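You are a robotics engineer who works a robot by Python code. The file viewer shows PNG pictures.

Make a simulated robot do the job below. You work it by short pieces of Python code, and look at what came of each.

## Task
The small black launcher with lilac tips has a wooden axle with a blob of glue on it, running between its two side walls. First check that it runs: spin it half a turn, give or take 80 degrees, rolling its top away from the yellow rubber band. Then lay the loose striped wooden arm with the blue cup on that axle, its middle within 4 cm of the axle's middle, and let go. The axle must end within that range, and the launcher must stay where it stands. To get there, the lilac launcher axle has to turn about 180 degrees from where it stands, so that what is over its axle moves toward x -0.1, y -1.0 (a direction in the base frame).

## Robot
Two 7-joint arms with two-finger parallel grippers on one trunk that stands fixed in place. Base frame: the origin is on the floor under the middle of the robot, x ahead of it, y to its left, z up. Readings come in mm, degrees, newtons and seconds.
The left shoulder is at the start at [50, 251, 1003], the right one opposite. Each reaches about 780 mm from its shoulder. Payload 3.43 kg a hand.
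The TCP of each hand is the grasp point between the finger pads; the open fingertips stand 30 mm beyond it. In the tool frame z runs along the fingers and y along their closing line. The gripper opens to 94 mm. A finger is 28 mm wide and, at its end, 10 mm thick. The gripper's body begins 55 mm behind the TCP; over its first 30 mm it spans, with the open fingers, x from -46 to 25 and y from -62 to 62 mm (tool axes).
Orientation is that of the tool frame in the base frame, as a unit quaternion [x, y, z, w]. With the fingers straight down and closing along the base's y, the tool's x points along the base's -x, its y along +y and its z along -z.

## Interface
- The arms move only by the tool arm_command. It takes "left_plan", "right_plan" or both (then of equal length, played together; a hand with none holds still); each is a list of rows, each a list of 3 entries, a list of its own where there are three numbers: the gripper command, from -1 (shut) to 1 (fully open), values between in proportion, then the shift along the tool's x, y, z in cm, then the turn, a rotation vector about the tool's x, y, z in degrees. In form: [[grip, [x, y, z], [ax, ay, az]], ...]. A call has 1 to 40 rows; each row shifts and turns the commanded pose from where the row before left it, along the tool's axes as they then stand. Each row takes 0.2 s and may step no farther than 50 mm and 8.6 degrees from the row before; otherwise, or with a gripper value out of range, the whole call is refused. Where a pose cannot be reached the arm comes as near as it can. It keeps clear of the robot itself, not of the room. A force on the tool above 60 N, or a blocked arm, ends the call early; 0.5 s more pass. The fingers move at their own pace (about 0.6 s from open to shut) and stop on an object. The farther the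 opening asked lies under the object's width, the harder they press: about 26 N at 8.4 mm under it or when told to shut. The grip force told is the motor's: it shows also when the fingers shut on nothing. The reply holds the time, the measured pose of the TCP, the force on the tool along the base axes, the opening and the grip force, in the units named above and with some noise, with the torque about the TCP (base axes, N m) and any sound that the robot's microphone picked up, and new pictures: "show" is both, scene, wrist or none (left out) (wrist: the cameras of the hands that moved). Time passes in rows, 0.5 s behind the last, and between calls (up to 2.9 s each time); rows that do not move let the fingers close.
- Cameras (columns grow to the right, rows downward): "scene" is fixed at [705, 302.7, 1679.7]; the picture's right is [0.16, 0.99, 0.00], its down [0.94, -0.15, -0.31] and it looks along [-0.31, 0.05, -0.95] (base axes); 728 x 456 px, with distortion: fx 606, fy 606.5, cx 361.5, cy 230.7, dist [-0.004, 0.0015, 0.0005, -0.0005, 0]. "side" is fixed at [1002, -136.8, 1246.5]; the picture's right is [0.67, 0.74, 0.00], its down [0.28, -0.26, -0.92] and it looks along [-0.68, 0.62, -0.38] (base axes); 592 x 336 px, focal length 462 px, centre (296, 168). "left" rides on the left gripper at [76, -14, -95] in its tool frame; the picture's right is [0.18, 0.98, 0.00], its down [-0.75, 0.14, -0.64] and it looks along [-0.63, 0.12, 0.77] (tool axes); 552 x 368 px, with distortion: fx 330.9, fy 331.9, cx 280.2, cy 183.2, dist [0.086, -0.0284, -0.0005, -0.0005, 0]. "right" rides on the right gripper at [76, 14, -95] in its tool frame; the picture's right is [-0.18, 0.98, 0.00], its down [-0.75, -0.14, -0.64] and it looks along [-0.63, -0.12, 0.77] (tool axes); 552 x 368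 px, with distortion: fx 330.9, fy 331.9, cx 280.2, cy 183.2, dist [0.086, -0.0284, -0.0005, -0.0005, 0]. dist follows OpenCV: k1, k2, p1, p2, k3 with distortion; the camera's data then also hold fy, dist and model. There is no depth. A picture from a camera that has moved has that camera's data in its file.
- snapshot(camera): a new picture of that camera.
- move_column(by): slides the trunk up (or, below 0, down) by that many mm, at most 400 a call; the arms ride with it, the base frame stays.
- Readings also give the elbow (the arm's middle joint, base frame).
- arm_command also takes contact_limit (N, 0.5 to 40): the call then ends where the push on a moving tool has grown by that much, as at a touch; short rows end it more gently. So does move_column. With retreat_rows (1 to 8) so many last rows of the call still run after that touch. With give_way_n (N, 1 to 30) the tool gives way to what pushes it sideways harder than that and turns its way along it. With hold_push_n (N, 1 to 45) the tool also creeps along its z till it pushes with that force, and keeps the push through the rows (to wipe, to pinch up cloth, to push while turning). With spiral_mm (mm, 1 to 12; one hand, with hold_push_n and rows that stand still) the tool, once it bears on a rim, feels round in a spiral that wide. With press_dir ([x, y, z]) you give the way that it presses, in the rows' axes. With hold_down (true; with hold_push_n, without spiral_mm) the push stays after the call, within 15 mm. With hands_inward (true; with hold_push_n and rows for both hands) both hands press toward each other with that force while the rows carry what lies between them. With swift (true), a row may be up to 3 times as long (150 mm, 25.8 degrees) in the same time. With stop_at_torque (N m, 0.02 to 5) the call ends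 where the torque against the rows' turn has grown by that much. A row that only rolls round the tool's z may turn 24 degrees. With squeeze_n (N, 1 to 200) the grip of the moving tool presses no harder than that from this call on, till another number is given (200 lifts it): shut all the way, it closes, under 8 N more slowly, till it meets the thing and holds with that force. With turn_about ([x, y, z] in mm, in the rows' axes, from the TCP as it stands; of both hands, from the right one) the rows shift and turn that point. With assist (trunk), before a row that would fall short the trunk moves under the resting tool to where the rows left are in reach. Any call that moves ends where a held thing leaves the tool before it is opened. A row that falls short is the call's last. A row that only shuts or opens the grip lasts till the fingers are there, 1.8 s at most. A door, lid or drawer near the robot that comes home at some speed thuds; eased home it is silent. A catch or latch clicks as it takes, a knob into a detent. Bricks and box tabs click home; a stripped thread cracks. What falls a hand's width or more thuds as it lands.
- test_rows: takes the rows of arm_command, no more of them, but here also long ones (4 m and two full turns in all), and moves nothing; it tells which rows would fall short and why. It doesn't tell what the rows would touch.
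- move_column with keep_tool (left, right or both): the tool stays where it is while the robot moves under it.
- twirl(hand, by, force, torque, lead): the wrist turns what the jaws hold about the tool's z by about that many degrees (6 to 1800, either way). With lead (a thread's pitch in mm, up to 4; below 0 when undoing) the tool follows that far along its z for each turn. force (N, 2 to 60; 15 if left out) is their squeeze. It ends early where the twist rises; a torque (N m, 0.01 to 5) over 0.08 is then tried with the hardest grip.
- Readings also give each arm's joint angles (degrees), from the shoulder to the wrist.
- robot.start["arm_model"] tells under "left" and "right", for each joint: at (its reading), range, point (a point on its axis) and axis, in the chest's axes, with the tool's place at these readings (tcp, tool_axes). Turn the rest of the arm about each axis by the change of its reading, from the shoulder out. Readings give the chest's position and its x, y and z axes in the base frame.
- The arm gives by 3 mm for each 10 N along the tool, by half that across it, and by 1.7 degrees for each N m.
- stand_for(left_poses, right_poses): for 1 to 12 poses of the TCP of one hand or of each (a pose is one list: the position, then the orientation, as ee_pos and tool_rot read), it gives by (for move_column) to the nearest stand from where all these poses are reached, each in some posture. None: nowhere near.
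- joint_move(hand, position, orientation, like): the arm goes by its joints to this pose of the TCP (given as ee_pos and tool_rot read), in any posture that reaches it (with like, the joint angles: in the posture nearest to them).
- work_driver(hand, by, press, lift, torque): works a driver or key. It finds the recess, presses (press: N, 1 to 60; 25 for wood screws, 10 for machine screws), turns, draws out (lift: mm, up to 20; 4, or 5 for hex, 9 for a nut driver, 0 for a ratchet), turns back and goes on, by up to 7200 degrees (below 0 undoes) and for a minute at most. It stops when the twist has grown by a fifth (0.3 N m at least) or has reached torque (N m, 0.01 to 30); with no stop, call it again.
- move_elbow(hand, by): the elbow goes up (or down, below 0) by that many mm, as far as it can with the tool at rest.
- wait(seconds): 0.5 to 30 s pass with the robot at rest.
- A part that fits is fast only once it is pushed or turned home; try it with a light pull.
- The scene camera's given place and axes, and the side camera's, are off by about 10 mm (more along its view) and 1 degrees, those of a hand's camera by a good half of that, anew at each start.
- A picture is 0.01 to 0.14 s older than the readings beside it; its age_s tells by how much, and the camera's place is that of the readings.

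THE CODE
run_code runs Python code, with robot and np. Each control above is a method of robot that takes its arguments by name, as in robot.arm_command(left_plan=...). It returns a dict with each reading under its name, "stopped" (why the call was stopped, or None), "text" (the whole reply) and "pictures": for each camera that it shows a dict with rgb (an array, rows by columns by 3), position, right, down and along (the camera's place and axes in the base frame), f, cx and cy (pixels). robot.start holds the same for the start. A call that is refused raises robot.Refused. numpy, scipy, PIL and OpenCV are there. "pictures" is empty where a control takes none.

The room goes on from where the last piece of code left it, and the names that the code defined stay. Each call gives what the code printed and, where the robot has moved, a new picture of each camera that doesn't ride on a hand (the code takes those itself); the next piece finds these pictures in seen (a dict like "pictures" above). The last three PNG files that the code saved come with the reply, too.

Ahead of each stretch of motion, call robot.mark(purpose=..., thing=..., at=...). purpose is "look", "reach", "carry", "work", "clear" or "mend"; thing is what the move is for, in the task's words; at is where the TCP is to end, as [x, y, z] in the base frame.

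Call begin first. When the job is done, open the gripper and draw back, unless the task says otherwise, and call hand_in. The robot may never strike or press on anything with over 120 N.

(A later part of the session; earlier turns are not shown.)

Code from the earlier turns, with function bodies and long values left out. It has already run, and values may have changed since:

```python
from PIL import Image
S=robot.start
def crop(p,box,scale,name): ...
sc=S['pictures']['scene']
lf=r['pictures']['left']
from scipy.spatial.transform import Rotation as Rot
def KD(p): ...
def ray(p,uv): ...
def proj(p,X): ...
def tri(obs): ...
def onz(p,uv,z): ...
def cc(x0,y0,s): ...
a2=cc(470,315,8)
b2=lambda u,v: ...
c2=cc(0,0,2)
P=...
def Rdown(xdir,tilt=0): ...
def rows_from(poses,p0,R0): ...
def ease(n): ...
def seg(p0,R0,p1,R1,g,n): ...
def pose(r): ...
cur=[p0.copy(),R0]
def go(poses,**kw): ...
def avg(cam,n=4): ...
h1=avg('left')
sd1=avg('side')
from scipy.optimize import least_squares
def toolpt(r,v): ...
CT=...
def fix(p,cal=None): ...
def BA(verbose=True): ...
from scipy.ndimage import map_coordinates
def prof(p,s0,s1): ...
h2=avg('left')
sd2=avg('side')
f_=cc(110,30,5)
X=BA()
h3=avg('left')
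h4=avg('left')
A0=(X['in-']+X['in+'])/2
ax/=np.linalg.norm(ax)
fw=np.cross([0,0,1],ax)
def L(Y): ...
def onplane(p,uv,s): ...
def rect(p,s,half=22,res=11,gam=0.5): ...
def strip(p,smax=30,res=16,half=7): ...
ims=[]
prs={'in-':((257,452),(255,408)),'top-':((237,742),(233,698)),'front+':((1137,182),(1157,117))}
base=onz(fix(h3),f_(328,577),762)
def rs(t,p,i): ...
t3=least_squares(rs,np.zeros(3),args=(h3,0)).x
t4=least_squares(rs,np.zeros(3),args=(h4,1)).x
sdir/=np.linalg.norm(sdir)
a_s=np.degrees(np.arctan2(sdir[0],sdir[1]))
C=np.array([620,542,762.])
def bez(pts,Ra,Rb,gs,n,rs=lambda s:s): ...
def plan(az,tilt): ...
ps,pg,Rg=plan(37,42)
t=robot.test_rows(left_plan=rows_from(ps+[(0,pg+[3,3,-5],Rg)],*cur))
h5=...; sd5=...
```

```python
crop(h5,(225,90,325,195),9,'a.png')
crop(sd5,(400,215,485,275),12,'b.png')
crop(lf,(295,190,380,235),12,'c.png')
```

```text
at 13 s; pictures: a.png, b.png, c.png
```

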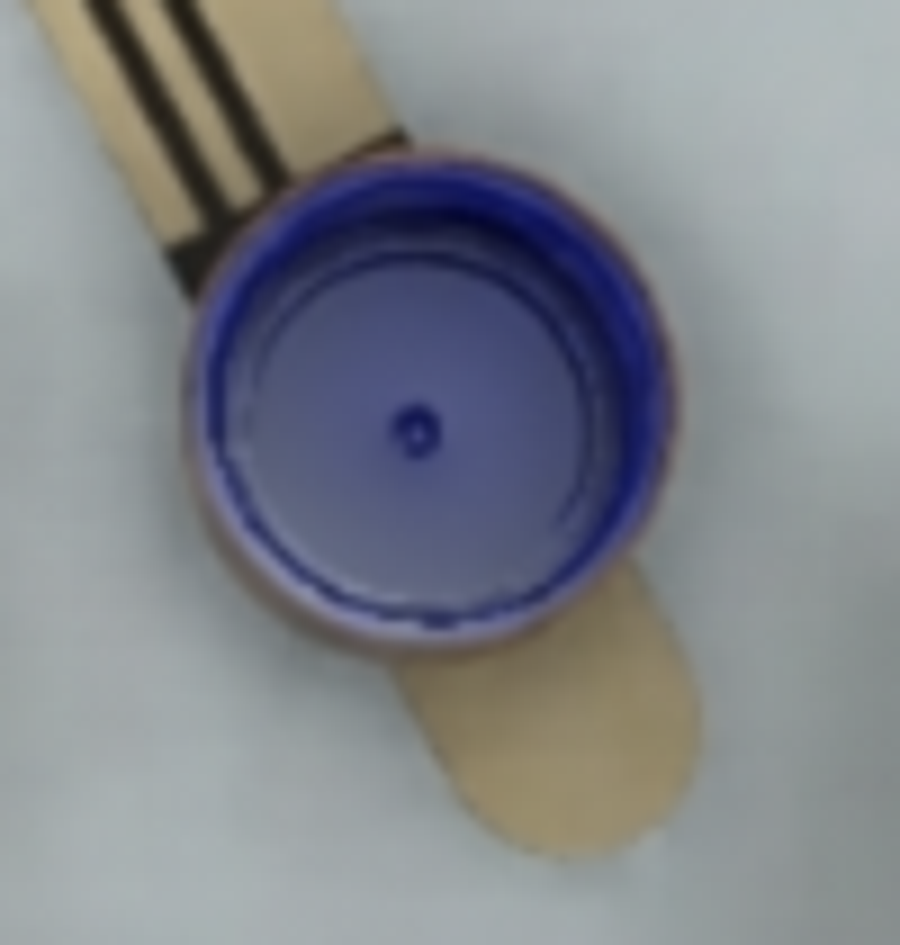

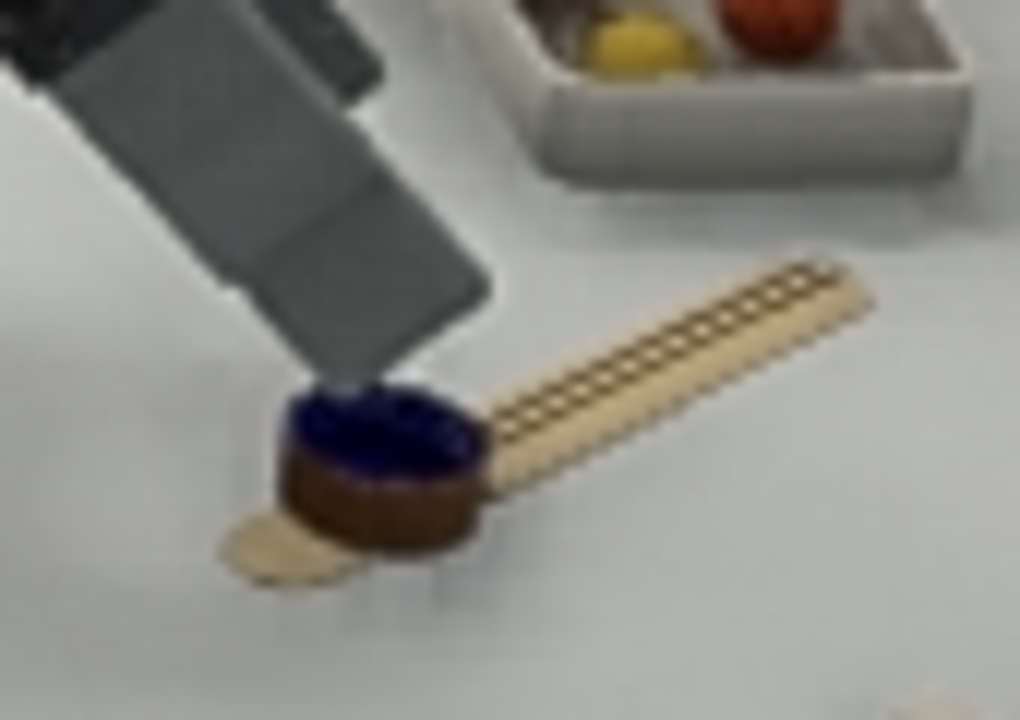

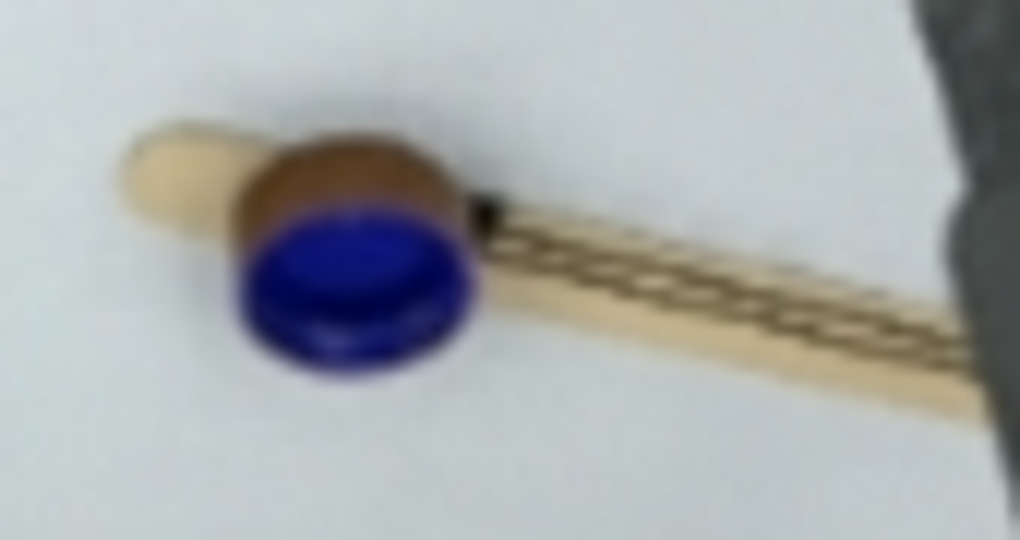

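```python
g_=cc(225,90,9);s_=cc(400,215,12);l_=cc(295,190,12)
def tpose(p):
    M=np.stack([p['right'],p['down'],p['along']],1)
    R=Rot.from_matrix(M@Mc.T); return p['position']-R.apply([76,-14,-95]),R
Mc=pose(S)[1].inv().as_matrix()@np.stack([S['pictures']['left'][k] for k in('right','down','along')],1)
def tp(p,v): a_,R=tpose(p);return a_+R.apply(v)
print(tpose(h5)[0],tpose(h3)[0],tpose(h4)[0],tpose(h1)[0],tpose(h2)[0],tpose(lf)[0])
P['cup']=[(sc,a2(275,182)),(sd5,s_(385,433)),(lf,l_(356,290)),(h5,g_(436,396))]
P['armtip']=[(sc,a2(95,200)),(sd5,s_(245,577)),(lf,l_(120,170)),(h5,g_(636,842))]
P['dot']=[(sc,a2(263,191)),(h5,g_(415,432))]
CT+=[(sd5,s_(345,400),tp(h5,[-14,33,30]),1),(sd5,s_(497,292),tp(h5,[14,31,30]),1),(h5,c2(432,193),tp(h5,[14,-27,30]),2),(h5,c2(690,241),tp(h5,[14,27,30]),2),(h5,c2(655,342),tp(h5,[-14,27,30]),2)]
X=BA()
q=fix(h5)
print('cup dia',np.linalg.norm(onz(q,g_(188,396),X['cup'][2])-onz(q,g_(682,396),X['cup'][2])))
zz=X['armtip'][2]
e1=[onz(q,c2(*u),zz) for u in((359,0),(486,236),(430,0),(539,209))]
for i in (0,2): v=e1[i]-e1[i+1];print(np.degrees(np.arctan2(v[0],v[1])))
print('width',np.linalg.norm(e1[1]-e1[3]))
```

```text
[601.  523.9 832.6] [472.1 411.1 819.1] [472.2 406.2 818.8] [454.7 410.4 890.8] [472.3 412.1 827.3] [ 356.1  425.8 1037.2]
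scene [4.88, 1.36, 5.84, -0.4, 0.51, -0.06] [7.2 6.7 3.9 0.4 0.5 0.2]
side [1.26, -2.7, 8.42, -0.37, -0.56, -0.24] [5.5 6.4 3.9 0.4 0.4 0.3]
left [2.72, 1.5, -4.4, 0.48, -0.44, -0.8] [0.7 0.6 0.8 0.1 0.1 0.2]
lilA [423.4 485.8 767.9] [0.8 0.8 1.7] [0.1, 0.3, 0.1]
lilB [499.4 480.7 768.1] [0.8 0.8 1.6] [0.1, 0.3, 0.2]
blob [455.  408.5 786.6] [0.8 0.5 1.4] [0.9, 0.8, 0.5, 1.2]
tip+ [502.7 405.1 786.8] [0.5 0.6 1.1] [0.2, 0.4, 0.4, 0.2]
in- [420.4 414.  787. ] [0.6 0.7 1.3] [0.3, 0.6, 0.9, 0.6]
c+ [492.  377.7 758.6] [1.3 1.2 2.2] [0.1, 0.1]
c- [411.9 386.4 759.3] [0.9 0.8 1.7] [0.1, 0.1]
top+ [488.3 379.8 793.9] [0.5 0.6 1.1] [0.5, 0.2, 0.3, 0.1]
top- [416.4 387.4 795.2] [0.5 0.6 1. ] [0.4, 0.4, 0.7, 0.8, 0.7]
armtip [617.3 512.6 759.6] [0.6 0.5 1.7] [0.1, 0.1, 0.2, 0.1]
armend [634.6 661.6 761.4] [1.4 2.1 3.3] [0.0, 0.0]
cup [620.7 543.6 773. ] [0.6 0.6 1.9] [0.3, 0.5, 0.6, 0.4]
in+ [489.1 406.9 788.1] [0.7 0.8 2.1] [0.2, 0.3]
tip- [408.1 415.7 787.8] [0.5 0.5 1.5] [0.1, 0.3]
knee+ [493.1 426.4 796.6] [0.6 0.5 1.3] [0.3, 0.3, 0.9, 0.3]
knee- [420.9 433.2 797.7] [0.5 0.5 1.1] [0.9, 0.5, 0.4, 0.5, 0.4]
front+ [494.5 442.7 782.5] [0.6 0.5 1.5] [0.3, 0.2, 0.4, 0.1]
band- [421.8 475.6 766.4] [0.8 0.8 1.8] [0.3, 0.2, 0.7]
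band+ [498.9 468.8 768.6] [0.9 0.8 1.8] [0.4, 0.3, 0.6]
bar- [423.  465.1 768.3] [0.8 0.8 1.6] [0.2, 0.3, 0.2]
bar+ [497.  458.7 767.8] [0.9 0.9 2.1] [0.2, 0.3]
bluecap [721.9 276.3 763.4] [1.6 1.2 2.5] [0.0, 0.0]
ball [551.6 749.6 771.7] [1.4 1.8 2.6] [0.2, 0.2]
dot [620.6 543.6 760.9] [0.8 0.7 4.5] [0.1, 0.0]
[[1.1, -1.2], [-3.6, -2.3], [1.0, 0.8], [-4.4, 0.4], [2.4, 1.9], [-0.7, -0.3], [-0.4, -0.2], [0.2, -0.1], [-0.5, -0.5], [-0.3, -1.0], [3.5, -0.5], [-0.4, -1.4], [-0.9, -1.1]]
cup dia 31.172655145516952
6.596542781494806
6.911603770505166
width 18.104615196505122
at 13 s; pictures: none, as the robot has not moved
```

```python
C=np.array([620.9,543.0,761.3])
pg=C-Rg.apply([-14,0,30])
robot.mark(purpose='reach',thing='loose striped wooden arm with the blue cup',at=pg.tolist())
r6=go(seg(cur[0],cur[1],pg,Rg,0.0,6)+[(0.0,pg,Rg),(-1,pg,Rg)],squeeze_n=8,show='wrist')
h6=avg('left',6);h6['name']='left';sd6=avg('side',6);sd6['name']='side'
crop(h6,(0,0,552,368),2,'a.png')
crop(sd6,(400,215,485,275),12,'b.png')
print(tpose(h6)[0])
```

```text
stopped None cmd [614.2 536.  793. ] pos [613.0, 537.4, 793.1] rot err [-0.1  0.1  0. ] F [0.2, 0.2, -0.2] w 29.8 6.9 q [-66.5, 142.2, 20.9, 64.1, 85.1, -36.3, -96.2] chest [0.6, -0.5, 1004.5]
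[613.9 538.2 793.6]
at 17 s; pictures: scene, side, a.png, b.png
```

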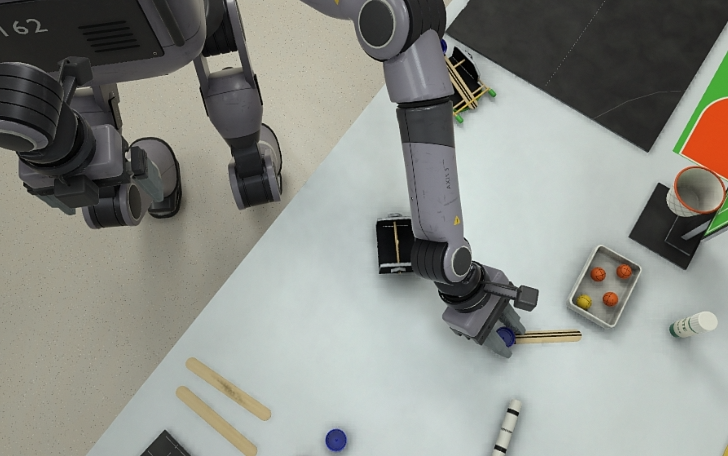

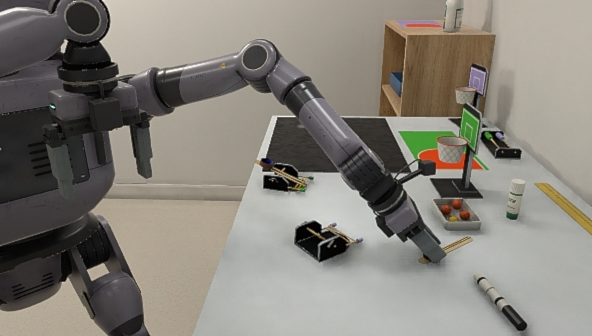

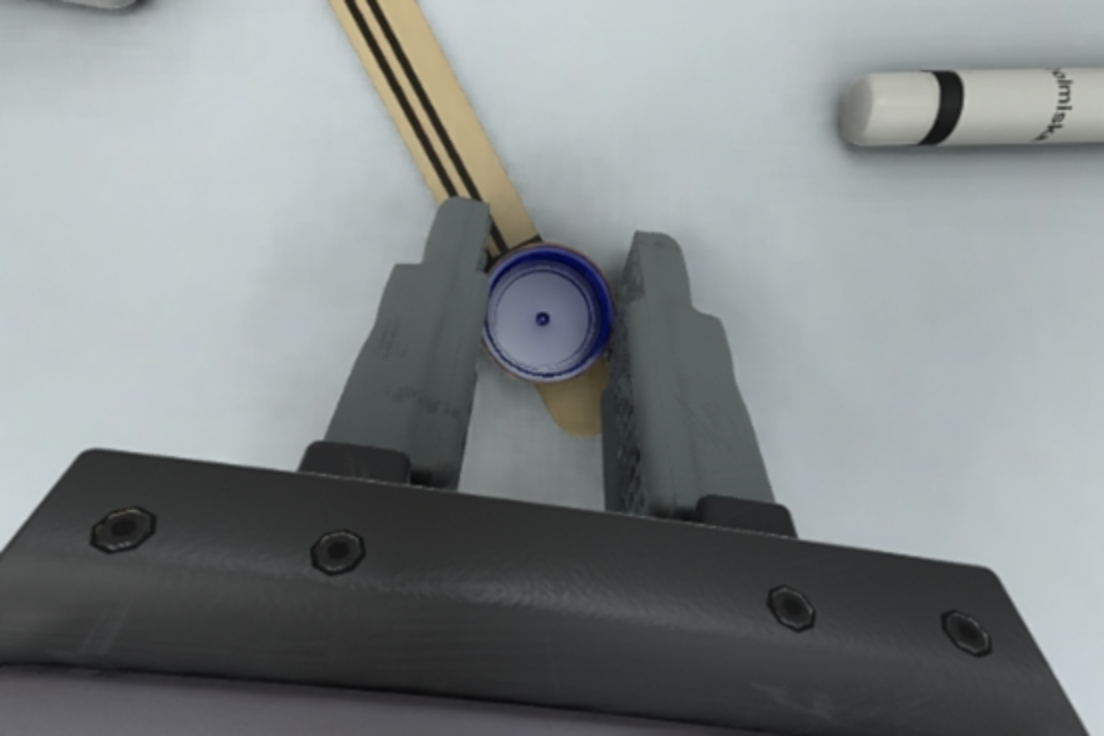

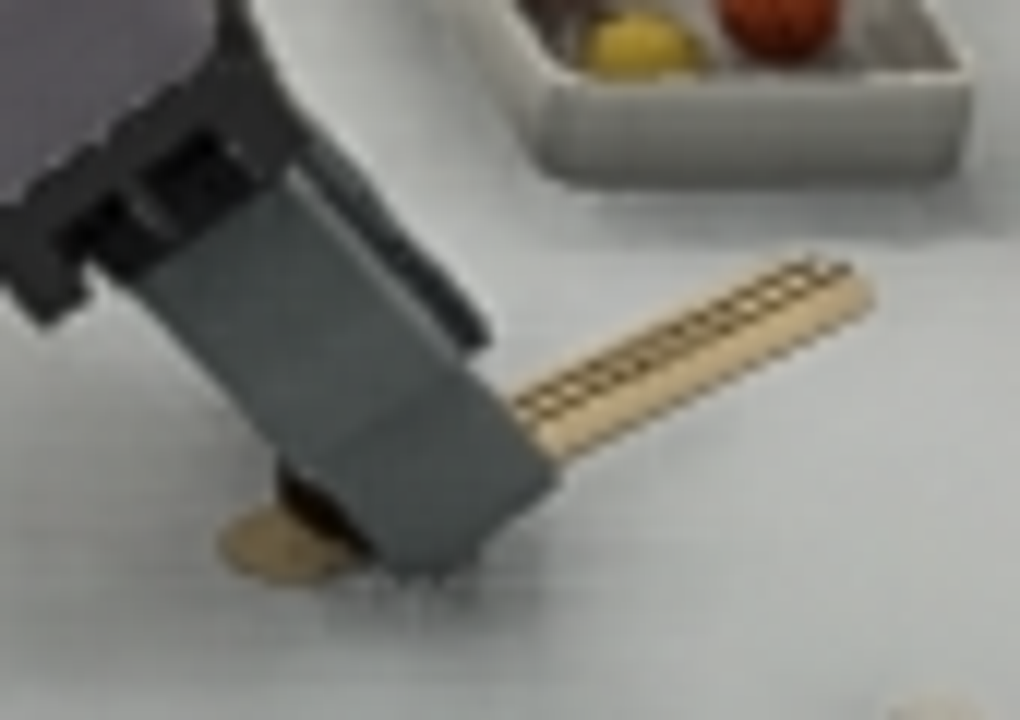

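```python
A0=(X['in-']+X['in+'])/2;A0[2]=787.4; ax=X['tip+']-X['tip-'];ax[2]=0;ax/=np.linalg.norm(ax); fw=np.cross([0,0,1],ax)
q=fix(h6);T6=tpose(h6)
cupc=onz(q,c2(543,318),761.5)
e1=[onz(q,c2(*u),760) for u in((329,0),(438,203),(416,0),(540,236))]
v=(e1[0]-e1[1])/np.linalg.norm(e1[0]-e1[1])+(e1[2]-e1[3])/np.linalg.norm(e1[2]-e1[3]);v/=np.linalg.norm(v)
print(cupc,np.degrees(np.arctan2(v[0],v[1])),np.degrees(np.arctan2(fw[0],fw[1])),A0)
Ra=Rot.from_matrix(np.stack([np.cross(v,[0,0,1]),v,[0,0,1]],1)); pa=cupc+v*43.8;pa[2]=758.3
rel_p=Ra.inv().apply(T6[0]-pa);rel_R=Ra.inv()*T6[1]
def place(m,slope,h,s=0):
    Rt=Rot.from_rotvec(-ax*np.radians(slope))*Rot.from_matrix(np.stack([ax,fw,[0,0,1]],1))
    pt=A0+Rt.apply([s,m,1.75+h]);return pt+Rt.apply(rel_p),Rt*rel_R
def armpt(p,R,v):
    Rt=R*rel_R.inv();return p-Rt.apply(rel_p)+Rt.apply(v)
pf,Rf=place(30,16,0);ph,Rh=place(30,16,14)
print('finger corners at end',[L(pf+Rf.apply([i,j,k])).round(1).tolist() for i in(-14,14) for j,k in((-30,30),(30,30),(-34,8),(34,8))])
ps=bez([cur[0],cur[0]+[-8,-8,85],ph+[5,16,50],ph],cur[1],Rh,-1,15,rs=lambda s:np.clip((s-.15)/.75,0,1))
for g,p,R in ps: print(L(armpt(p,R,[0,-75,0])),L(armpt(p,R,[0,-30,0])),L(armpt(p,R,[0,75,0])))
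t=robot.test_rows(left_plan=rows_from(ps+[(-1,pf,Rf)],*cur));print(t['text'])
if 'every row' in t['text']:
    robot.mark(purpose='carry',thing='loose striped wooden arm with the blue cup',at=pf.tolist())
    r7=go(ps,show='wrist')
    h7=avg('left',6);h7['name']='left';sd7=avg('side',8);sd7['name']='side';sc7=avg('scene',4);sc7['name']='scene'
    crop(h7,(0,0,552,368),2,'a.png')
    crop(sd7,(280,190,390,275),10,'b.png')
```

```text
[621.  546.1 761.5] 6.893537656711396 6.394423938076629 [454.8 410.5 787.4]
finger corners at end [[-24.2, 4.6, 4.2], [23.8, -30.0, 14.3], [-36.3, 0.1, 22.5], [18.1, -39.2, 33.9], [-11.7, 25.7, 17.7], [36.2, -8.9, 27.7], [-23.8, 21.2, 35.9], [30.5, -18.0, 47.4]]
[148.8 118.4 -20. ] [149.2 163.4 -19.9] [150.2 268.4 -19.9]
[145.2 114.9  -8.3] [145.6 159.9  -8.3] [146.6 264.9  -8.3]
[138.7 108.7   4.2] [139.2 153.7   4.2] [140.2 258.7   4.1]
[129.   98.6  17. ] [129.4 143.6  15.8] [130.3 248.6  13. ]
[116.   85.6  28.7] [116.3 130.5  26.3] [117.1 235.3  20.6]
[100.2  69.9  38.6] [100.5 114.7  34.9] [101.2 219.4  26.1]
[82.7 52.5 46.2] [83.  97.2 41. ] [ 83.5 201.5  29. ]
[64.6 34.4 51. ] [64.8 78.9 44.5] [ 65.3 182.8  29.3]
[47.3 16.7 53.1] [47.4 61.  45.2] [ 47.8 164.3  26.8]
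[31.8  0.5 52.6] [31.9 44.6 43.4] [ 32.2 147.3  21.9]
[ 19.2 -13.3  49.8] [19.3 30.5 39.3] [ 19.5 132.6  15. ]
[ 10.  -24.1  45.2] [10.  19.3 33.7] [ 10.1 120.8   6.7]
[  4.1 -31.9  39.6] [ 4.1 11.4 27.2] [  4.1 112.3  -1.8]
[  1.  -36.5  33.2] [ 1.   6.8 20.8] [  1.  107.7  -8.2]
[  0.  -38.9  27.5] [-0.   4.3 15.1] [ -0.  105.3 -13.8]
every row is in reach
stopped None cmd [447.9 403.6 842.7] pos [446.4, 405.3, 843.4] rot err [-0.2 -0.2 -0. ] F [-0.7, 0.8, 0.0] w 29.8 6.9 q [-29.6, 123.6, 15.2, 119.3, 73.1, -54.4, -72.5] chest [-0.3, 0.6, 1003.7]
at 20 s; pictures: scene, side, a.png, b.png
```

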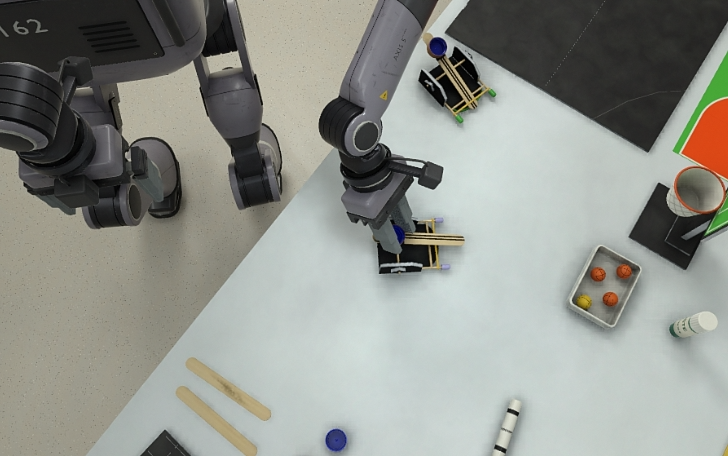

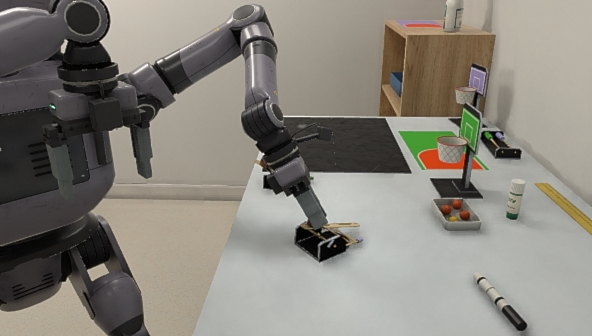

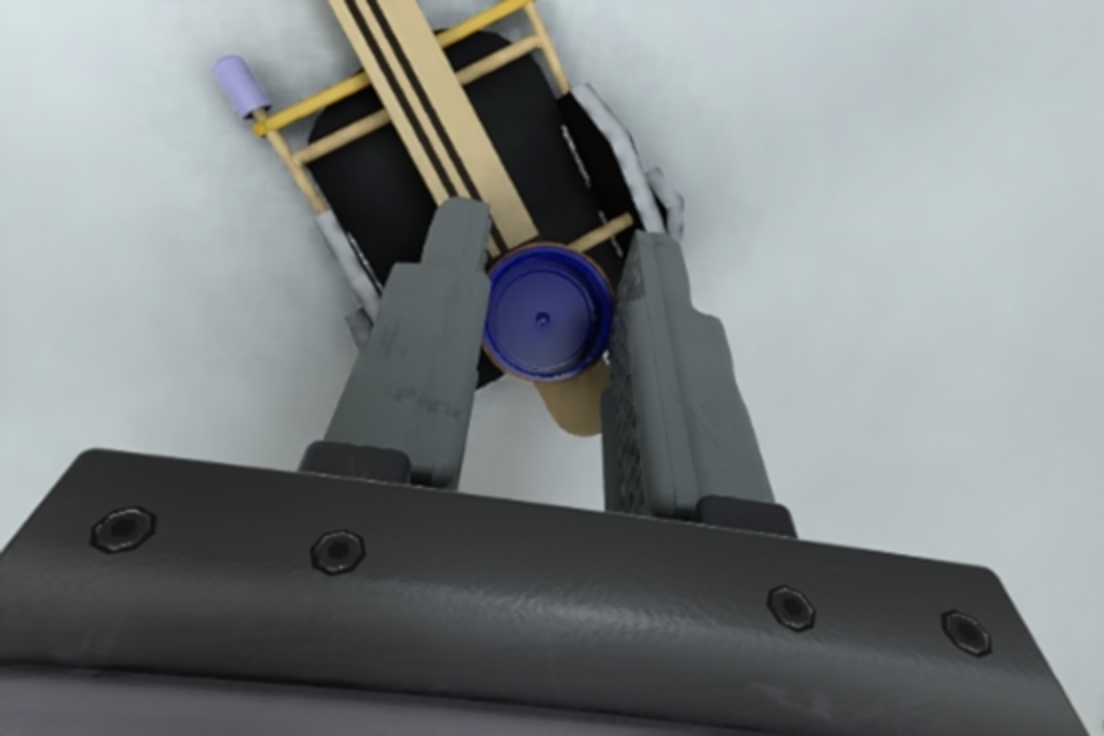

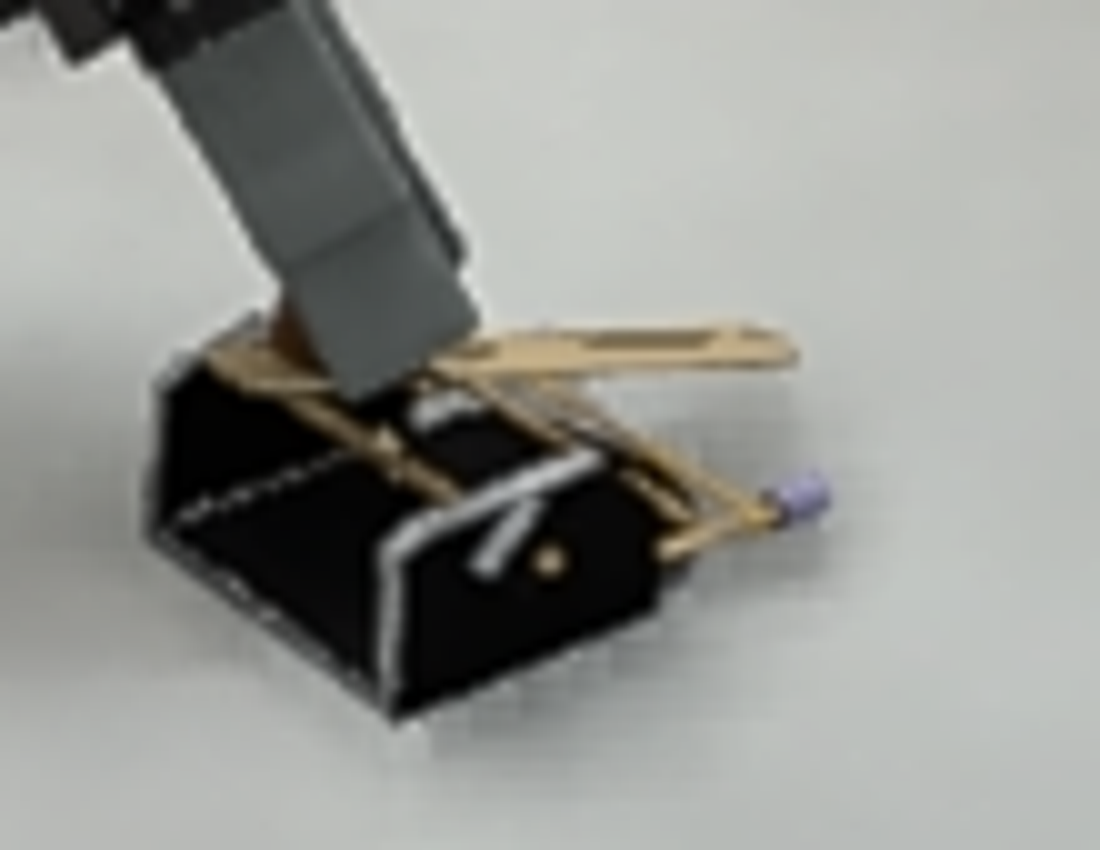

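```python
crop(h7,(95,0,355,200),4,'a.png')
crop(sc7,(360,195,480,290),9,'b.png')
crop(sc7,(405,25,510,130),9,'c.png')
k_=cc(95,0,4)
for k in ('in+','band-','band+','bar-','bar+','lilA','knee+','front+'): print(k,(proj(fix(h7),X[k])[0]+.5-[95,0])*4)
T7=tpose(h7);print(T7[0])
for v in ([0,75,1.6],[0,-75,1.6]):
    Y=armpt(*T7,v);print(L(Y),(proj(fix(sd7),Y)[0]+.5-[280,190])*10,(proj(fix(sc7),Y)[0]+.5-[360,195])*9)
```

```text
in+ [873.3 453. ]
band- [137.8 267.2]
band+ [663.6   5.8]
bar- [198.3 336. ]
bar+ [690.4  89.4]
lilA [ 90.7 182.8]
knee+ [847.3 300.5]
front+ [761.9 191.6]
[447.8 405.4 843.1]
[ -0.3 107.3 -12.2] [797.4 341.7] [948.3 418.5]
[ -0.2 -36.8  29.6] [229.8 369.2] [120.1 386.3]
at 20 s; pictures: a.png, b.png, c.png
```

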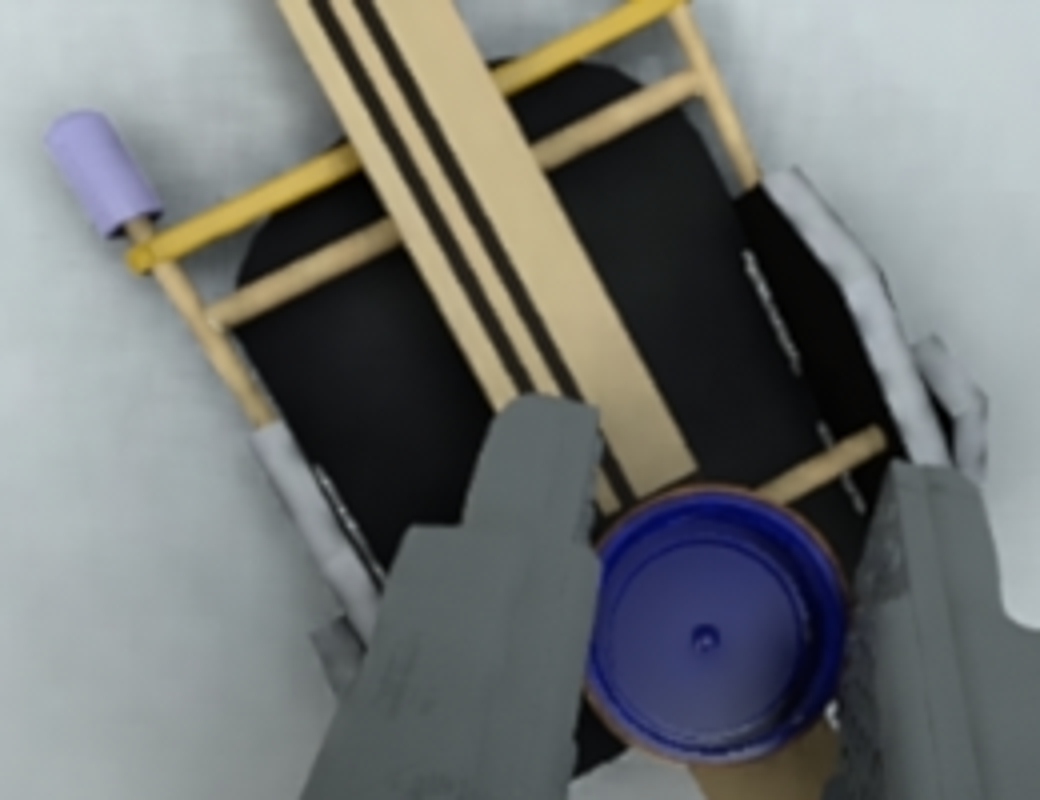

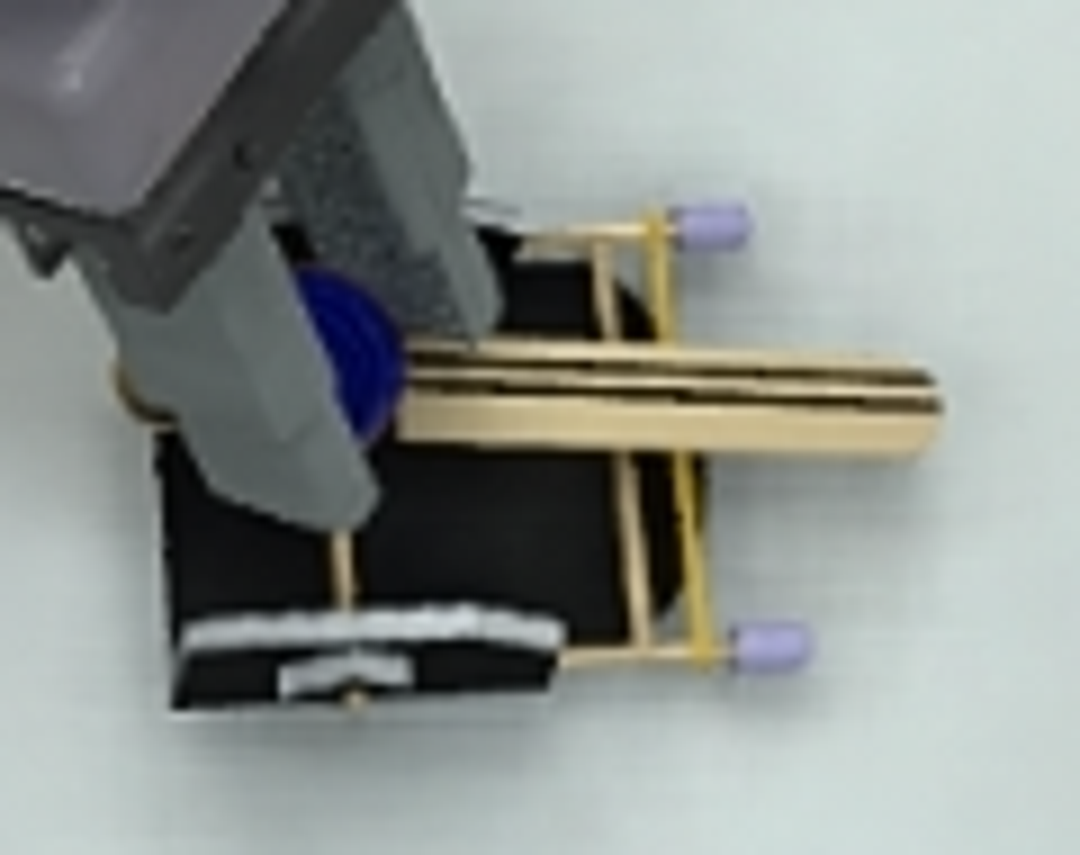

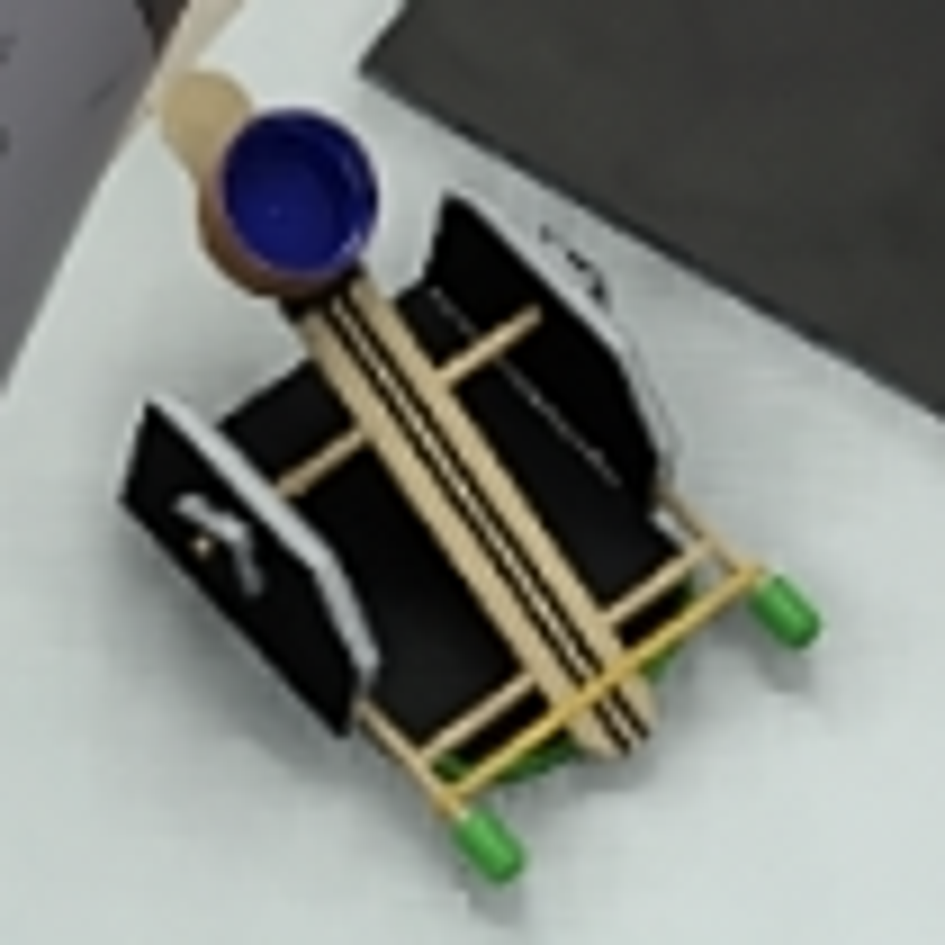

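```python
ob={'in+':(882,433),'bar-':(207,322),'bar+':(705,80),'lilA':(103,173),'band-':(143,255),'band+':(678,2),'knee+':(858,282),'front+':(778,180)}
t7=least_squares(lambda t:np.ravel([proj(fix(h7),X[k]-t)[0]-k_(*u) for k,u in ob.items()]),np.zeros(3)).x
print('hand offset',t7)
pf,Rf=place(30,16.2,0,0.5)
pn,_=place(30,16.2,3.5,0.5)
ps=seg(cur[0],cur[1],pn,Rf,-1,4)+[(-1,place(30,16.2,h,0.5)[0],Rf) for h in np.arange(2.7,-1.9,-0.5)]
robot.mark(purpose='carry',thing='loose striped wooden arm with the blue cup',at=pf.tolist())
r8=go(ps,contact_limit=1.5,show='wrist')
h8=avg('left',6);h8['name']='left';sd8=avg('side',8);sd8['name']='side';sc8=avg('scene',4);sc8['name']='scene'
crop(h8,(95,0,355,200),4,'a.png')
crop(sd8,(280,190,390,275),10,'b.png')
T8=tpose(h8);print(T8[0],pf)
for v in ([0,75,0],[0,-30,0],[0,-75,0]):
    Y=armpt(*T8,v);print(L(Y),(proj(fix(sd8),Y)[0]+.5-[280,190])*10)
```

```text
hand offset [-2.1 -0.5  0.1]
stopped None cmd [447.9 399.4 827.5] pos [448.2, 398.9, 827.6] rot err [ 0.  -0.2 -0. ] F [-0.2, 0.4, 0.8] w 29.8 7.5 q [-33.0, 124.5, 15.9, 119.5, 70.3, -53.1, -69.1] chest [-0.4, 0.6, 1003.7]
[447.1 399.3 827.1] [447.9 399.9 829.2]
[ -0.1 100.6 -29.8] [769.1 426.6]
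[-0.2 -0.2 -0.5] [383.5 450.9]
[ -0.2 -43.4  12.1] [200.3 462.4]
at 23 s; pictures: scene, side, a.png, b.png
```

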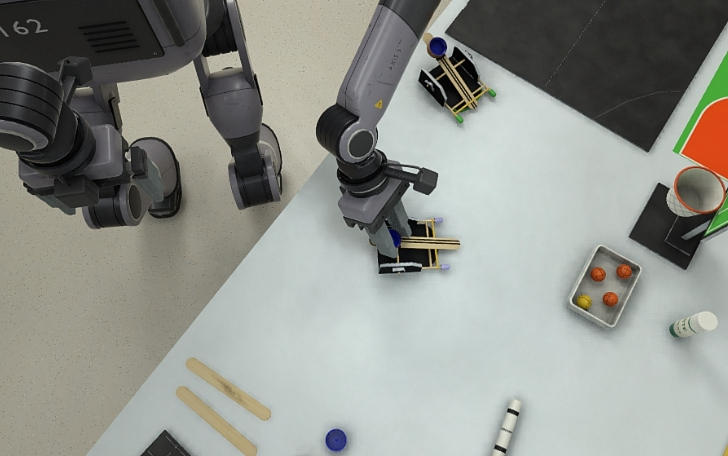

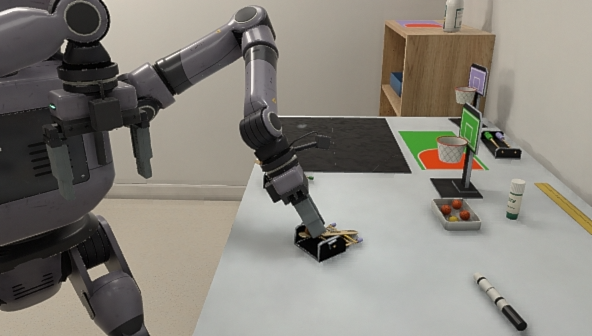

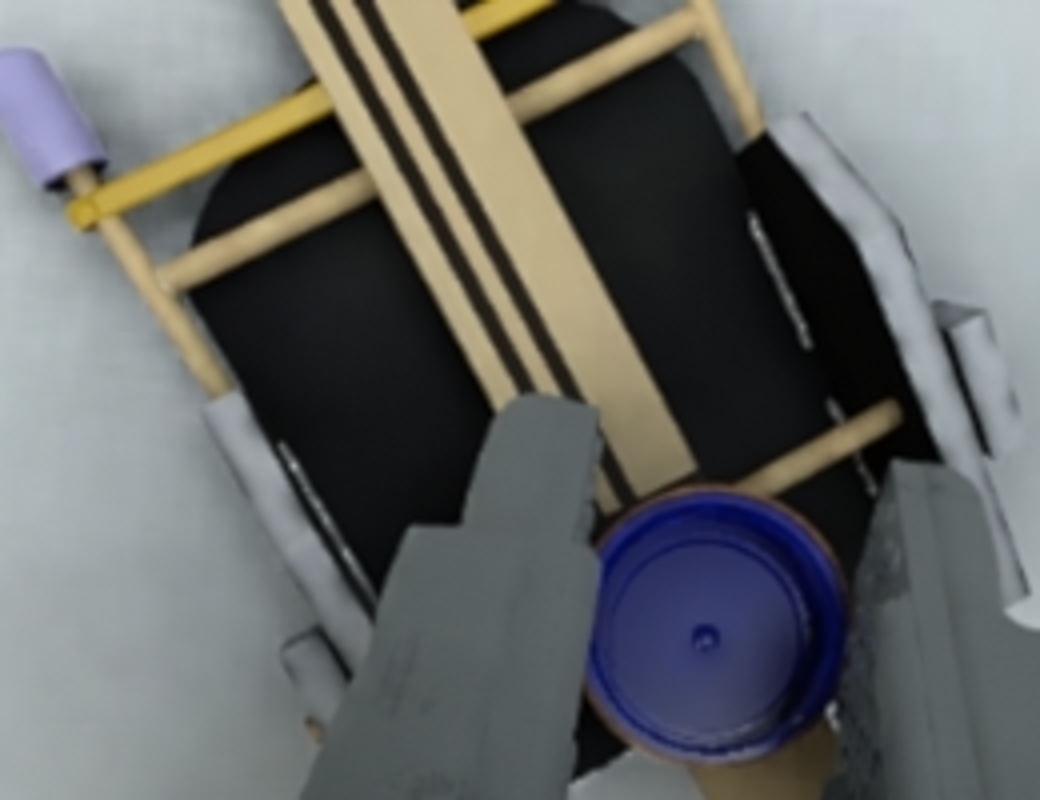

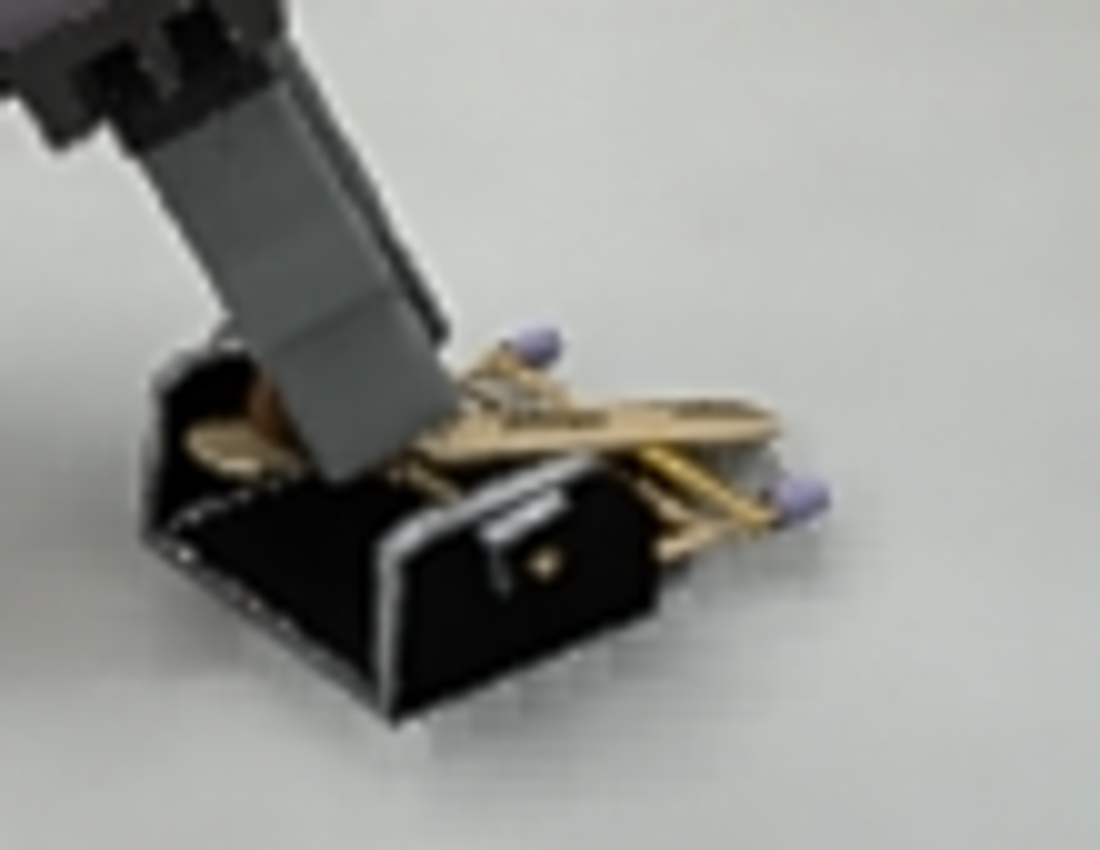

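```python
sd8=avg('side',14);sd8['name']='side'
Image.fromarray(np.vstack([np.hstack([rect(sd7,45.5),rect(sd8,45.5)])])).save('a.png')
crop(sc8,(360,195,480,290),9,'b.png')
ob={'in+':(897,408),'bar-':(155,285),'bar+':(708,18),'lilA':(42,118),'band-':(88,212),'knee+':(872,235),'front+':(785,125)}
t8=least_squares(lambda t:np.ravel([proj(fix(h8),X[k]-t)[0]-k_(*u) for k,u in ob.items()]),np.zeros(3))
print('hand offset',t8.x,t8.fun)
def tabang(p):
    im=rect(p,45.5,gam=1)[...,2].astype(float);n=im.shape[0]
    V,U=np.mgrid[:n,:n];m=(V>150)&(V<280)&(U>40)&(U<340)&(np.hypot(U-262,V-275)>55)
    w=np.clip(im-50,0,None)*m;u=(w*U).sum()/w.sum();v=(w*V).sum()/w.sum();return u,v,np.degrees(np.arctan2(262-u,275-v))
print(tabang(sd7),tabang(sd8))
W=Image.new('RGB',(1000,700))
W.paste(Image.fromarray(h7['rgb']).crop((310,65,360,135)).resize((500,700),Image.BICUBIC),(0,0))
W.paste(Image.fromarray(h8['rgb']).crop((310,65,360,135)).resize((500,700),Image.BICUBIC),(500,0));W.save('c.png')
```

```text
hand offset [-0.5  1.2  1.3] [ 0.9  1.6  1.2 -0.3 -1.9 -0.4 -0.8 -1.6  1.1 -1.2  0.8  1.8 -1.3  0.1]
(np.float64(143.0486924535258), np.float64(189.56380459501892), np.float64(54.31238729565909)) (np.float64(185.70437752533417), np.float64(162.98264270608044), np.float64(34.258987088913614))
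at 23 s; pictures: a.png, b.png, c.png
```

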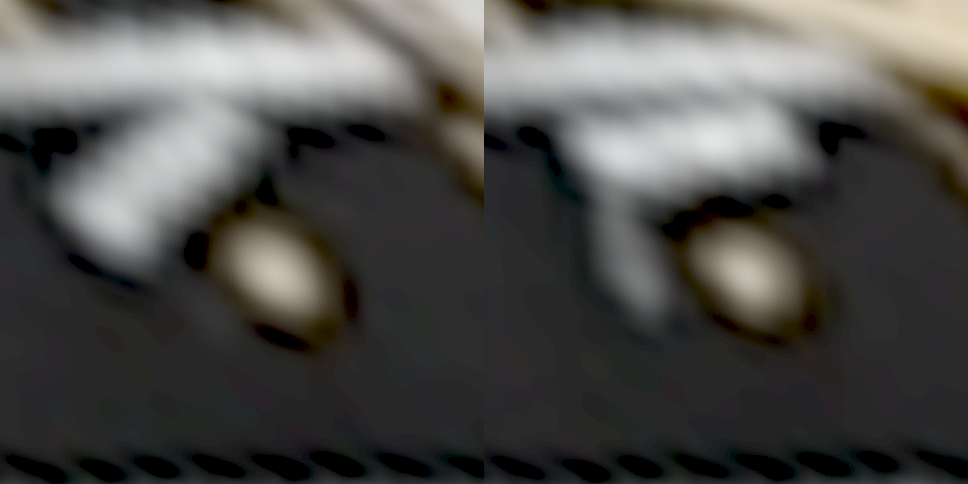

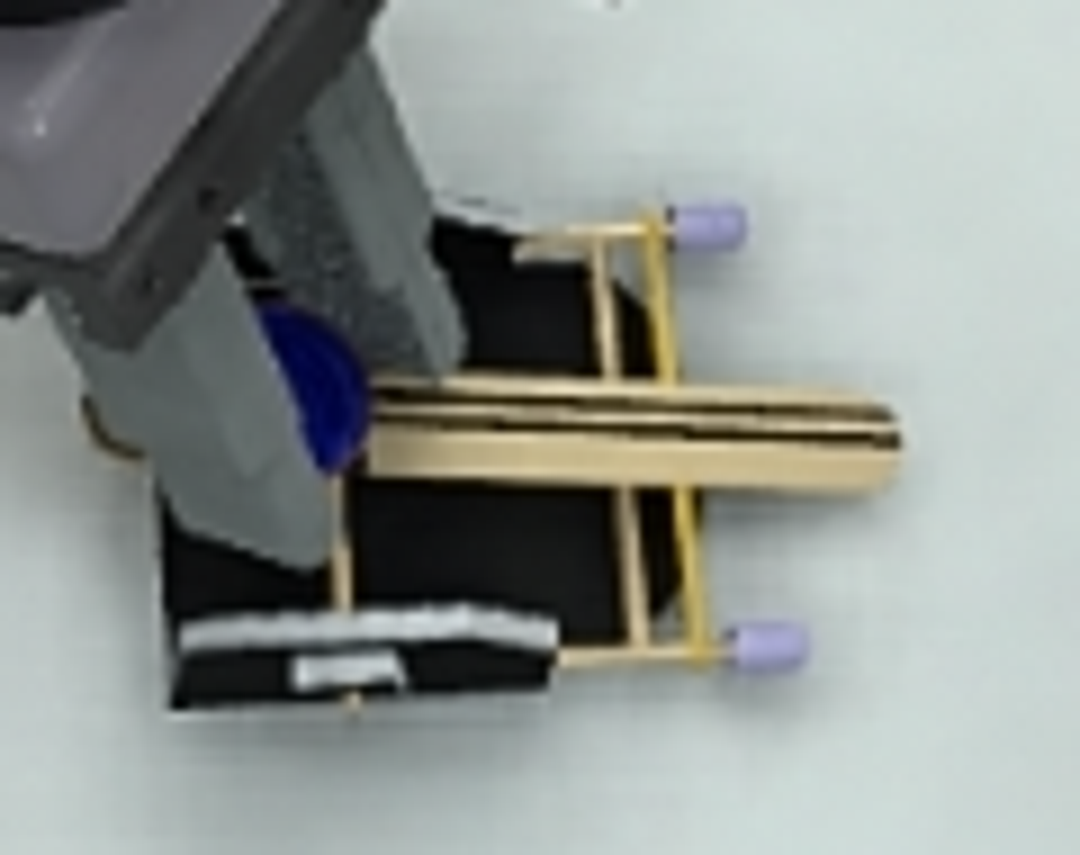

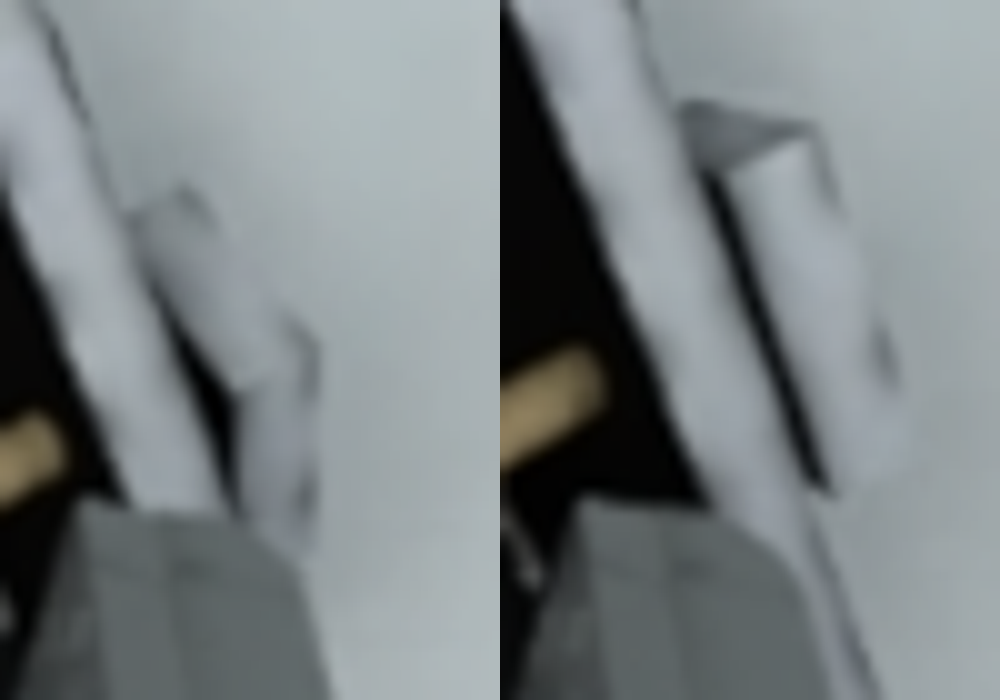

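```python
robot.mark(purpose='clear',thing='loose striped wooden arm with the blue cup',at=cur[0].tolist())
r9=go([(-0.19,cur[0],cur[1])],show='wrist')
h9=avg('left',6);h9['name']='left';sd9=avg('side',12);sd9['name']='side';sc9=avg('scene',4);sc9['name']='scene'
crop(h9,(95,0,355,220),4,'a.png')
crop(sd9,(280,190,390,275),10,'b.png')
Image.fromarray(np.hstack([rect(sd8,45.5),rect(sd9,45.5)])).save('c.png')
print(r9['text'])
```

```text
stopped None cmd [447.9 399.4 827.5] pos [448.2, 398.9, 827.5] rot err [ 0.  -0.2 -0. ] F [-0.6, 0.1, -0.7] w 38.1 0.1 q [-33.0, 124.5, 15.9, 119.5, 70.2, -53.1, -69.1] chest [-0.4, 0.6, 1003.7]
t: 23.9
left_ee_pos: [448.2, 398.9, 827.5]
left_tool_rot: [0.873, 0.41, 0.263, -0.025]
left_contact_force: [-0.6, 0.1, -0.7]
left_mean force: [0.17, 0.31, 0.28]
left_moment: [-0.02, -0.04, 0.01]
left_gripper_width: 38.1
left_gripper_force: 0.1
left_joint angles: [-33.0, 124.5, 15.9, 119.5, 70.2, -53.1, -69.1]
left_elbow: [160.1, 491.6, 1139.4]
right_ee_pos: [398.9, 61.9, 1011.4]
right_tool_rot: [0.0, 1.0, 0.0, 0.001]
right_contact_force: [0.3, 0.2, -0.8]
right_mean force: [0.47, 0.19, 0.12]
right_moment: [0.01, 0.01, 0.01]
right_gripper_width: 94.3
right_gripper_force: 0.1
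right_joint angles: [110.2, -5.5, -76.6, 68.1, -74.9, 107.4, -101.7]
right_elbow: [324.5, -203.3, 1108.7]
left joints allow a turn about the tool's z of: [110.0, -250.0]
trunk travel left (down, up): [-219.0, 213.0]
chest position: [-0.4, 0.6, 1003.7]
chest axes: [[1.0, 0.0, 0.0], [0.0, 1.0, 0.0], [0.0, 0.0, 1.0]]
at 24 s; pictures: scene, side, a.png, b.png, c.png
```

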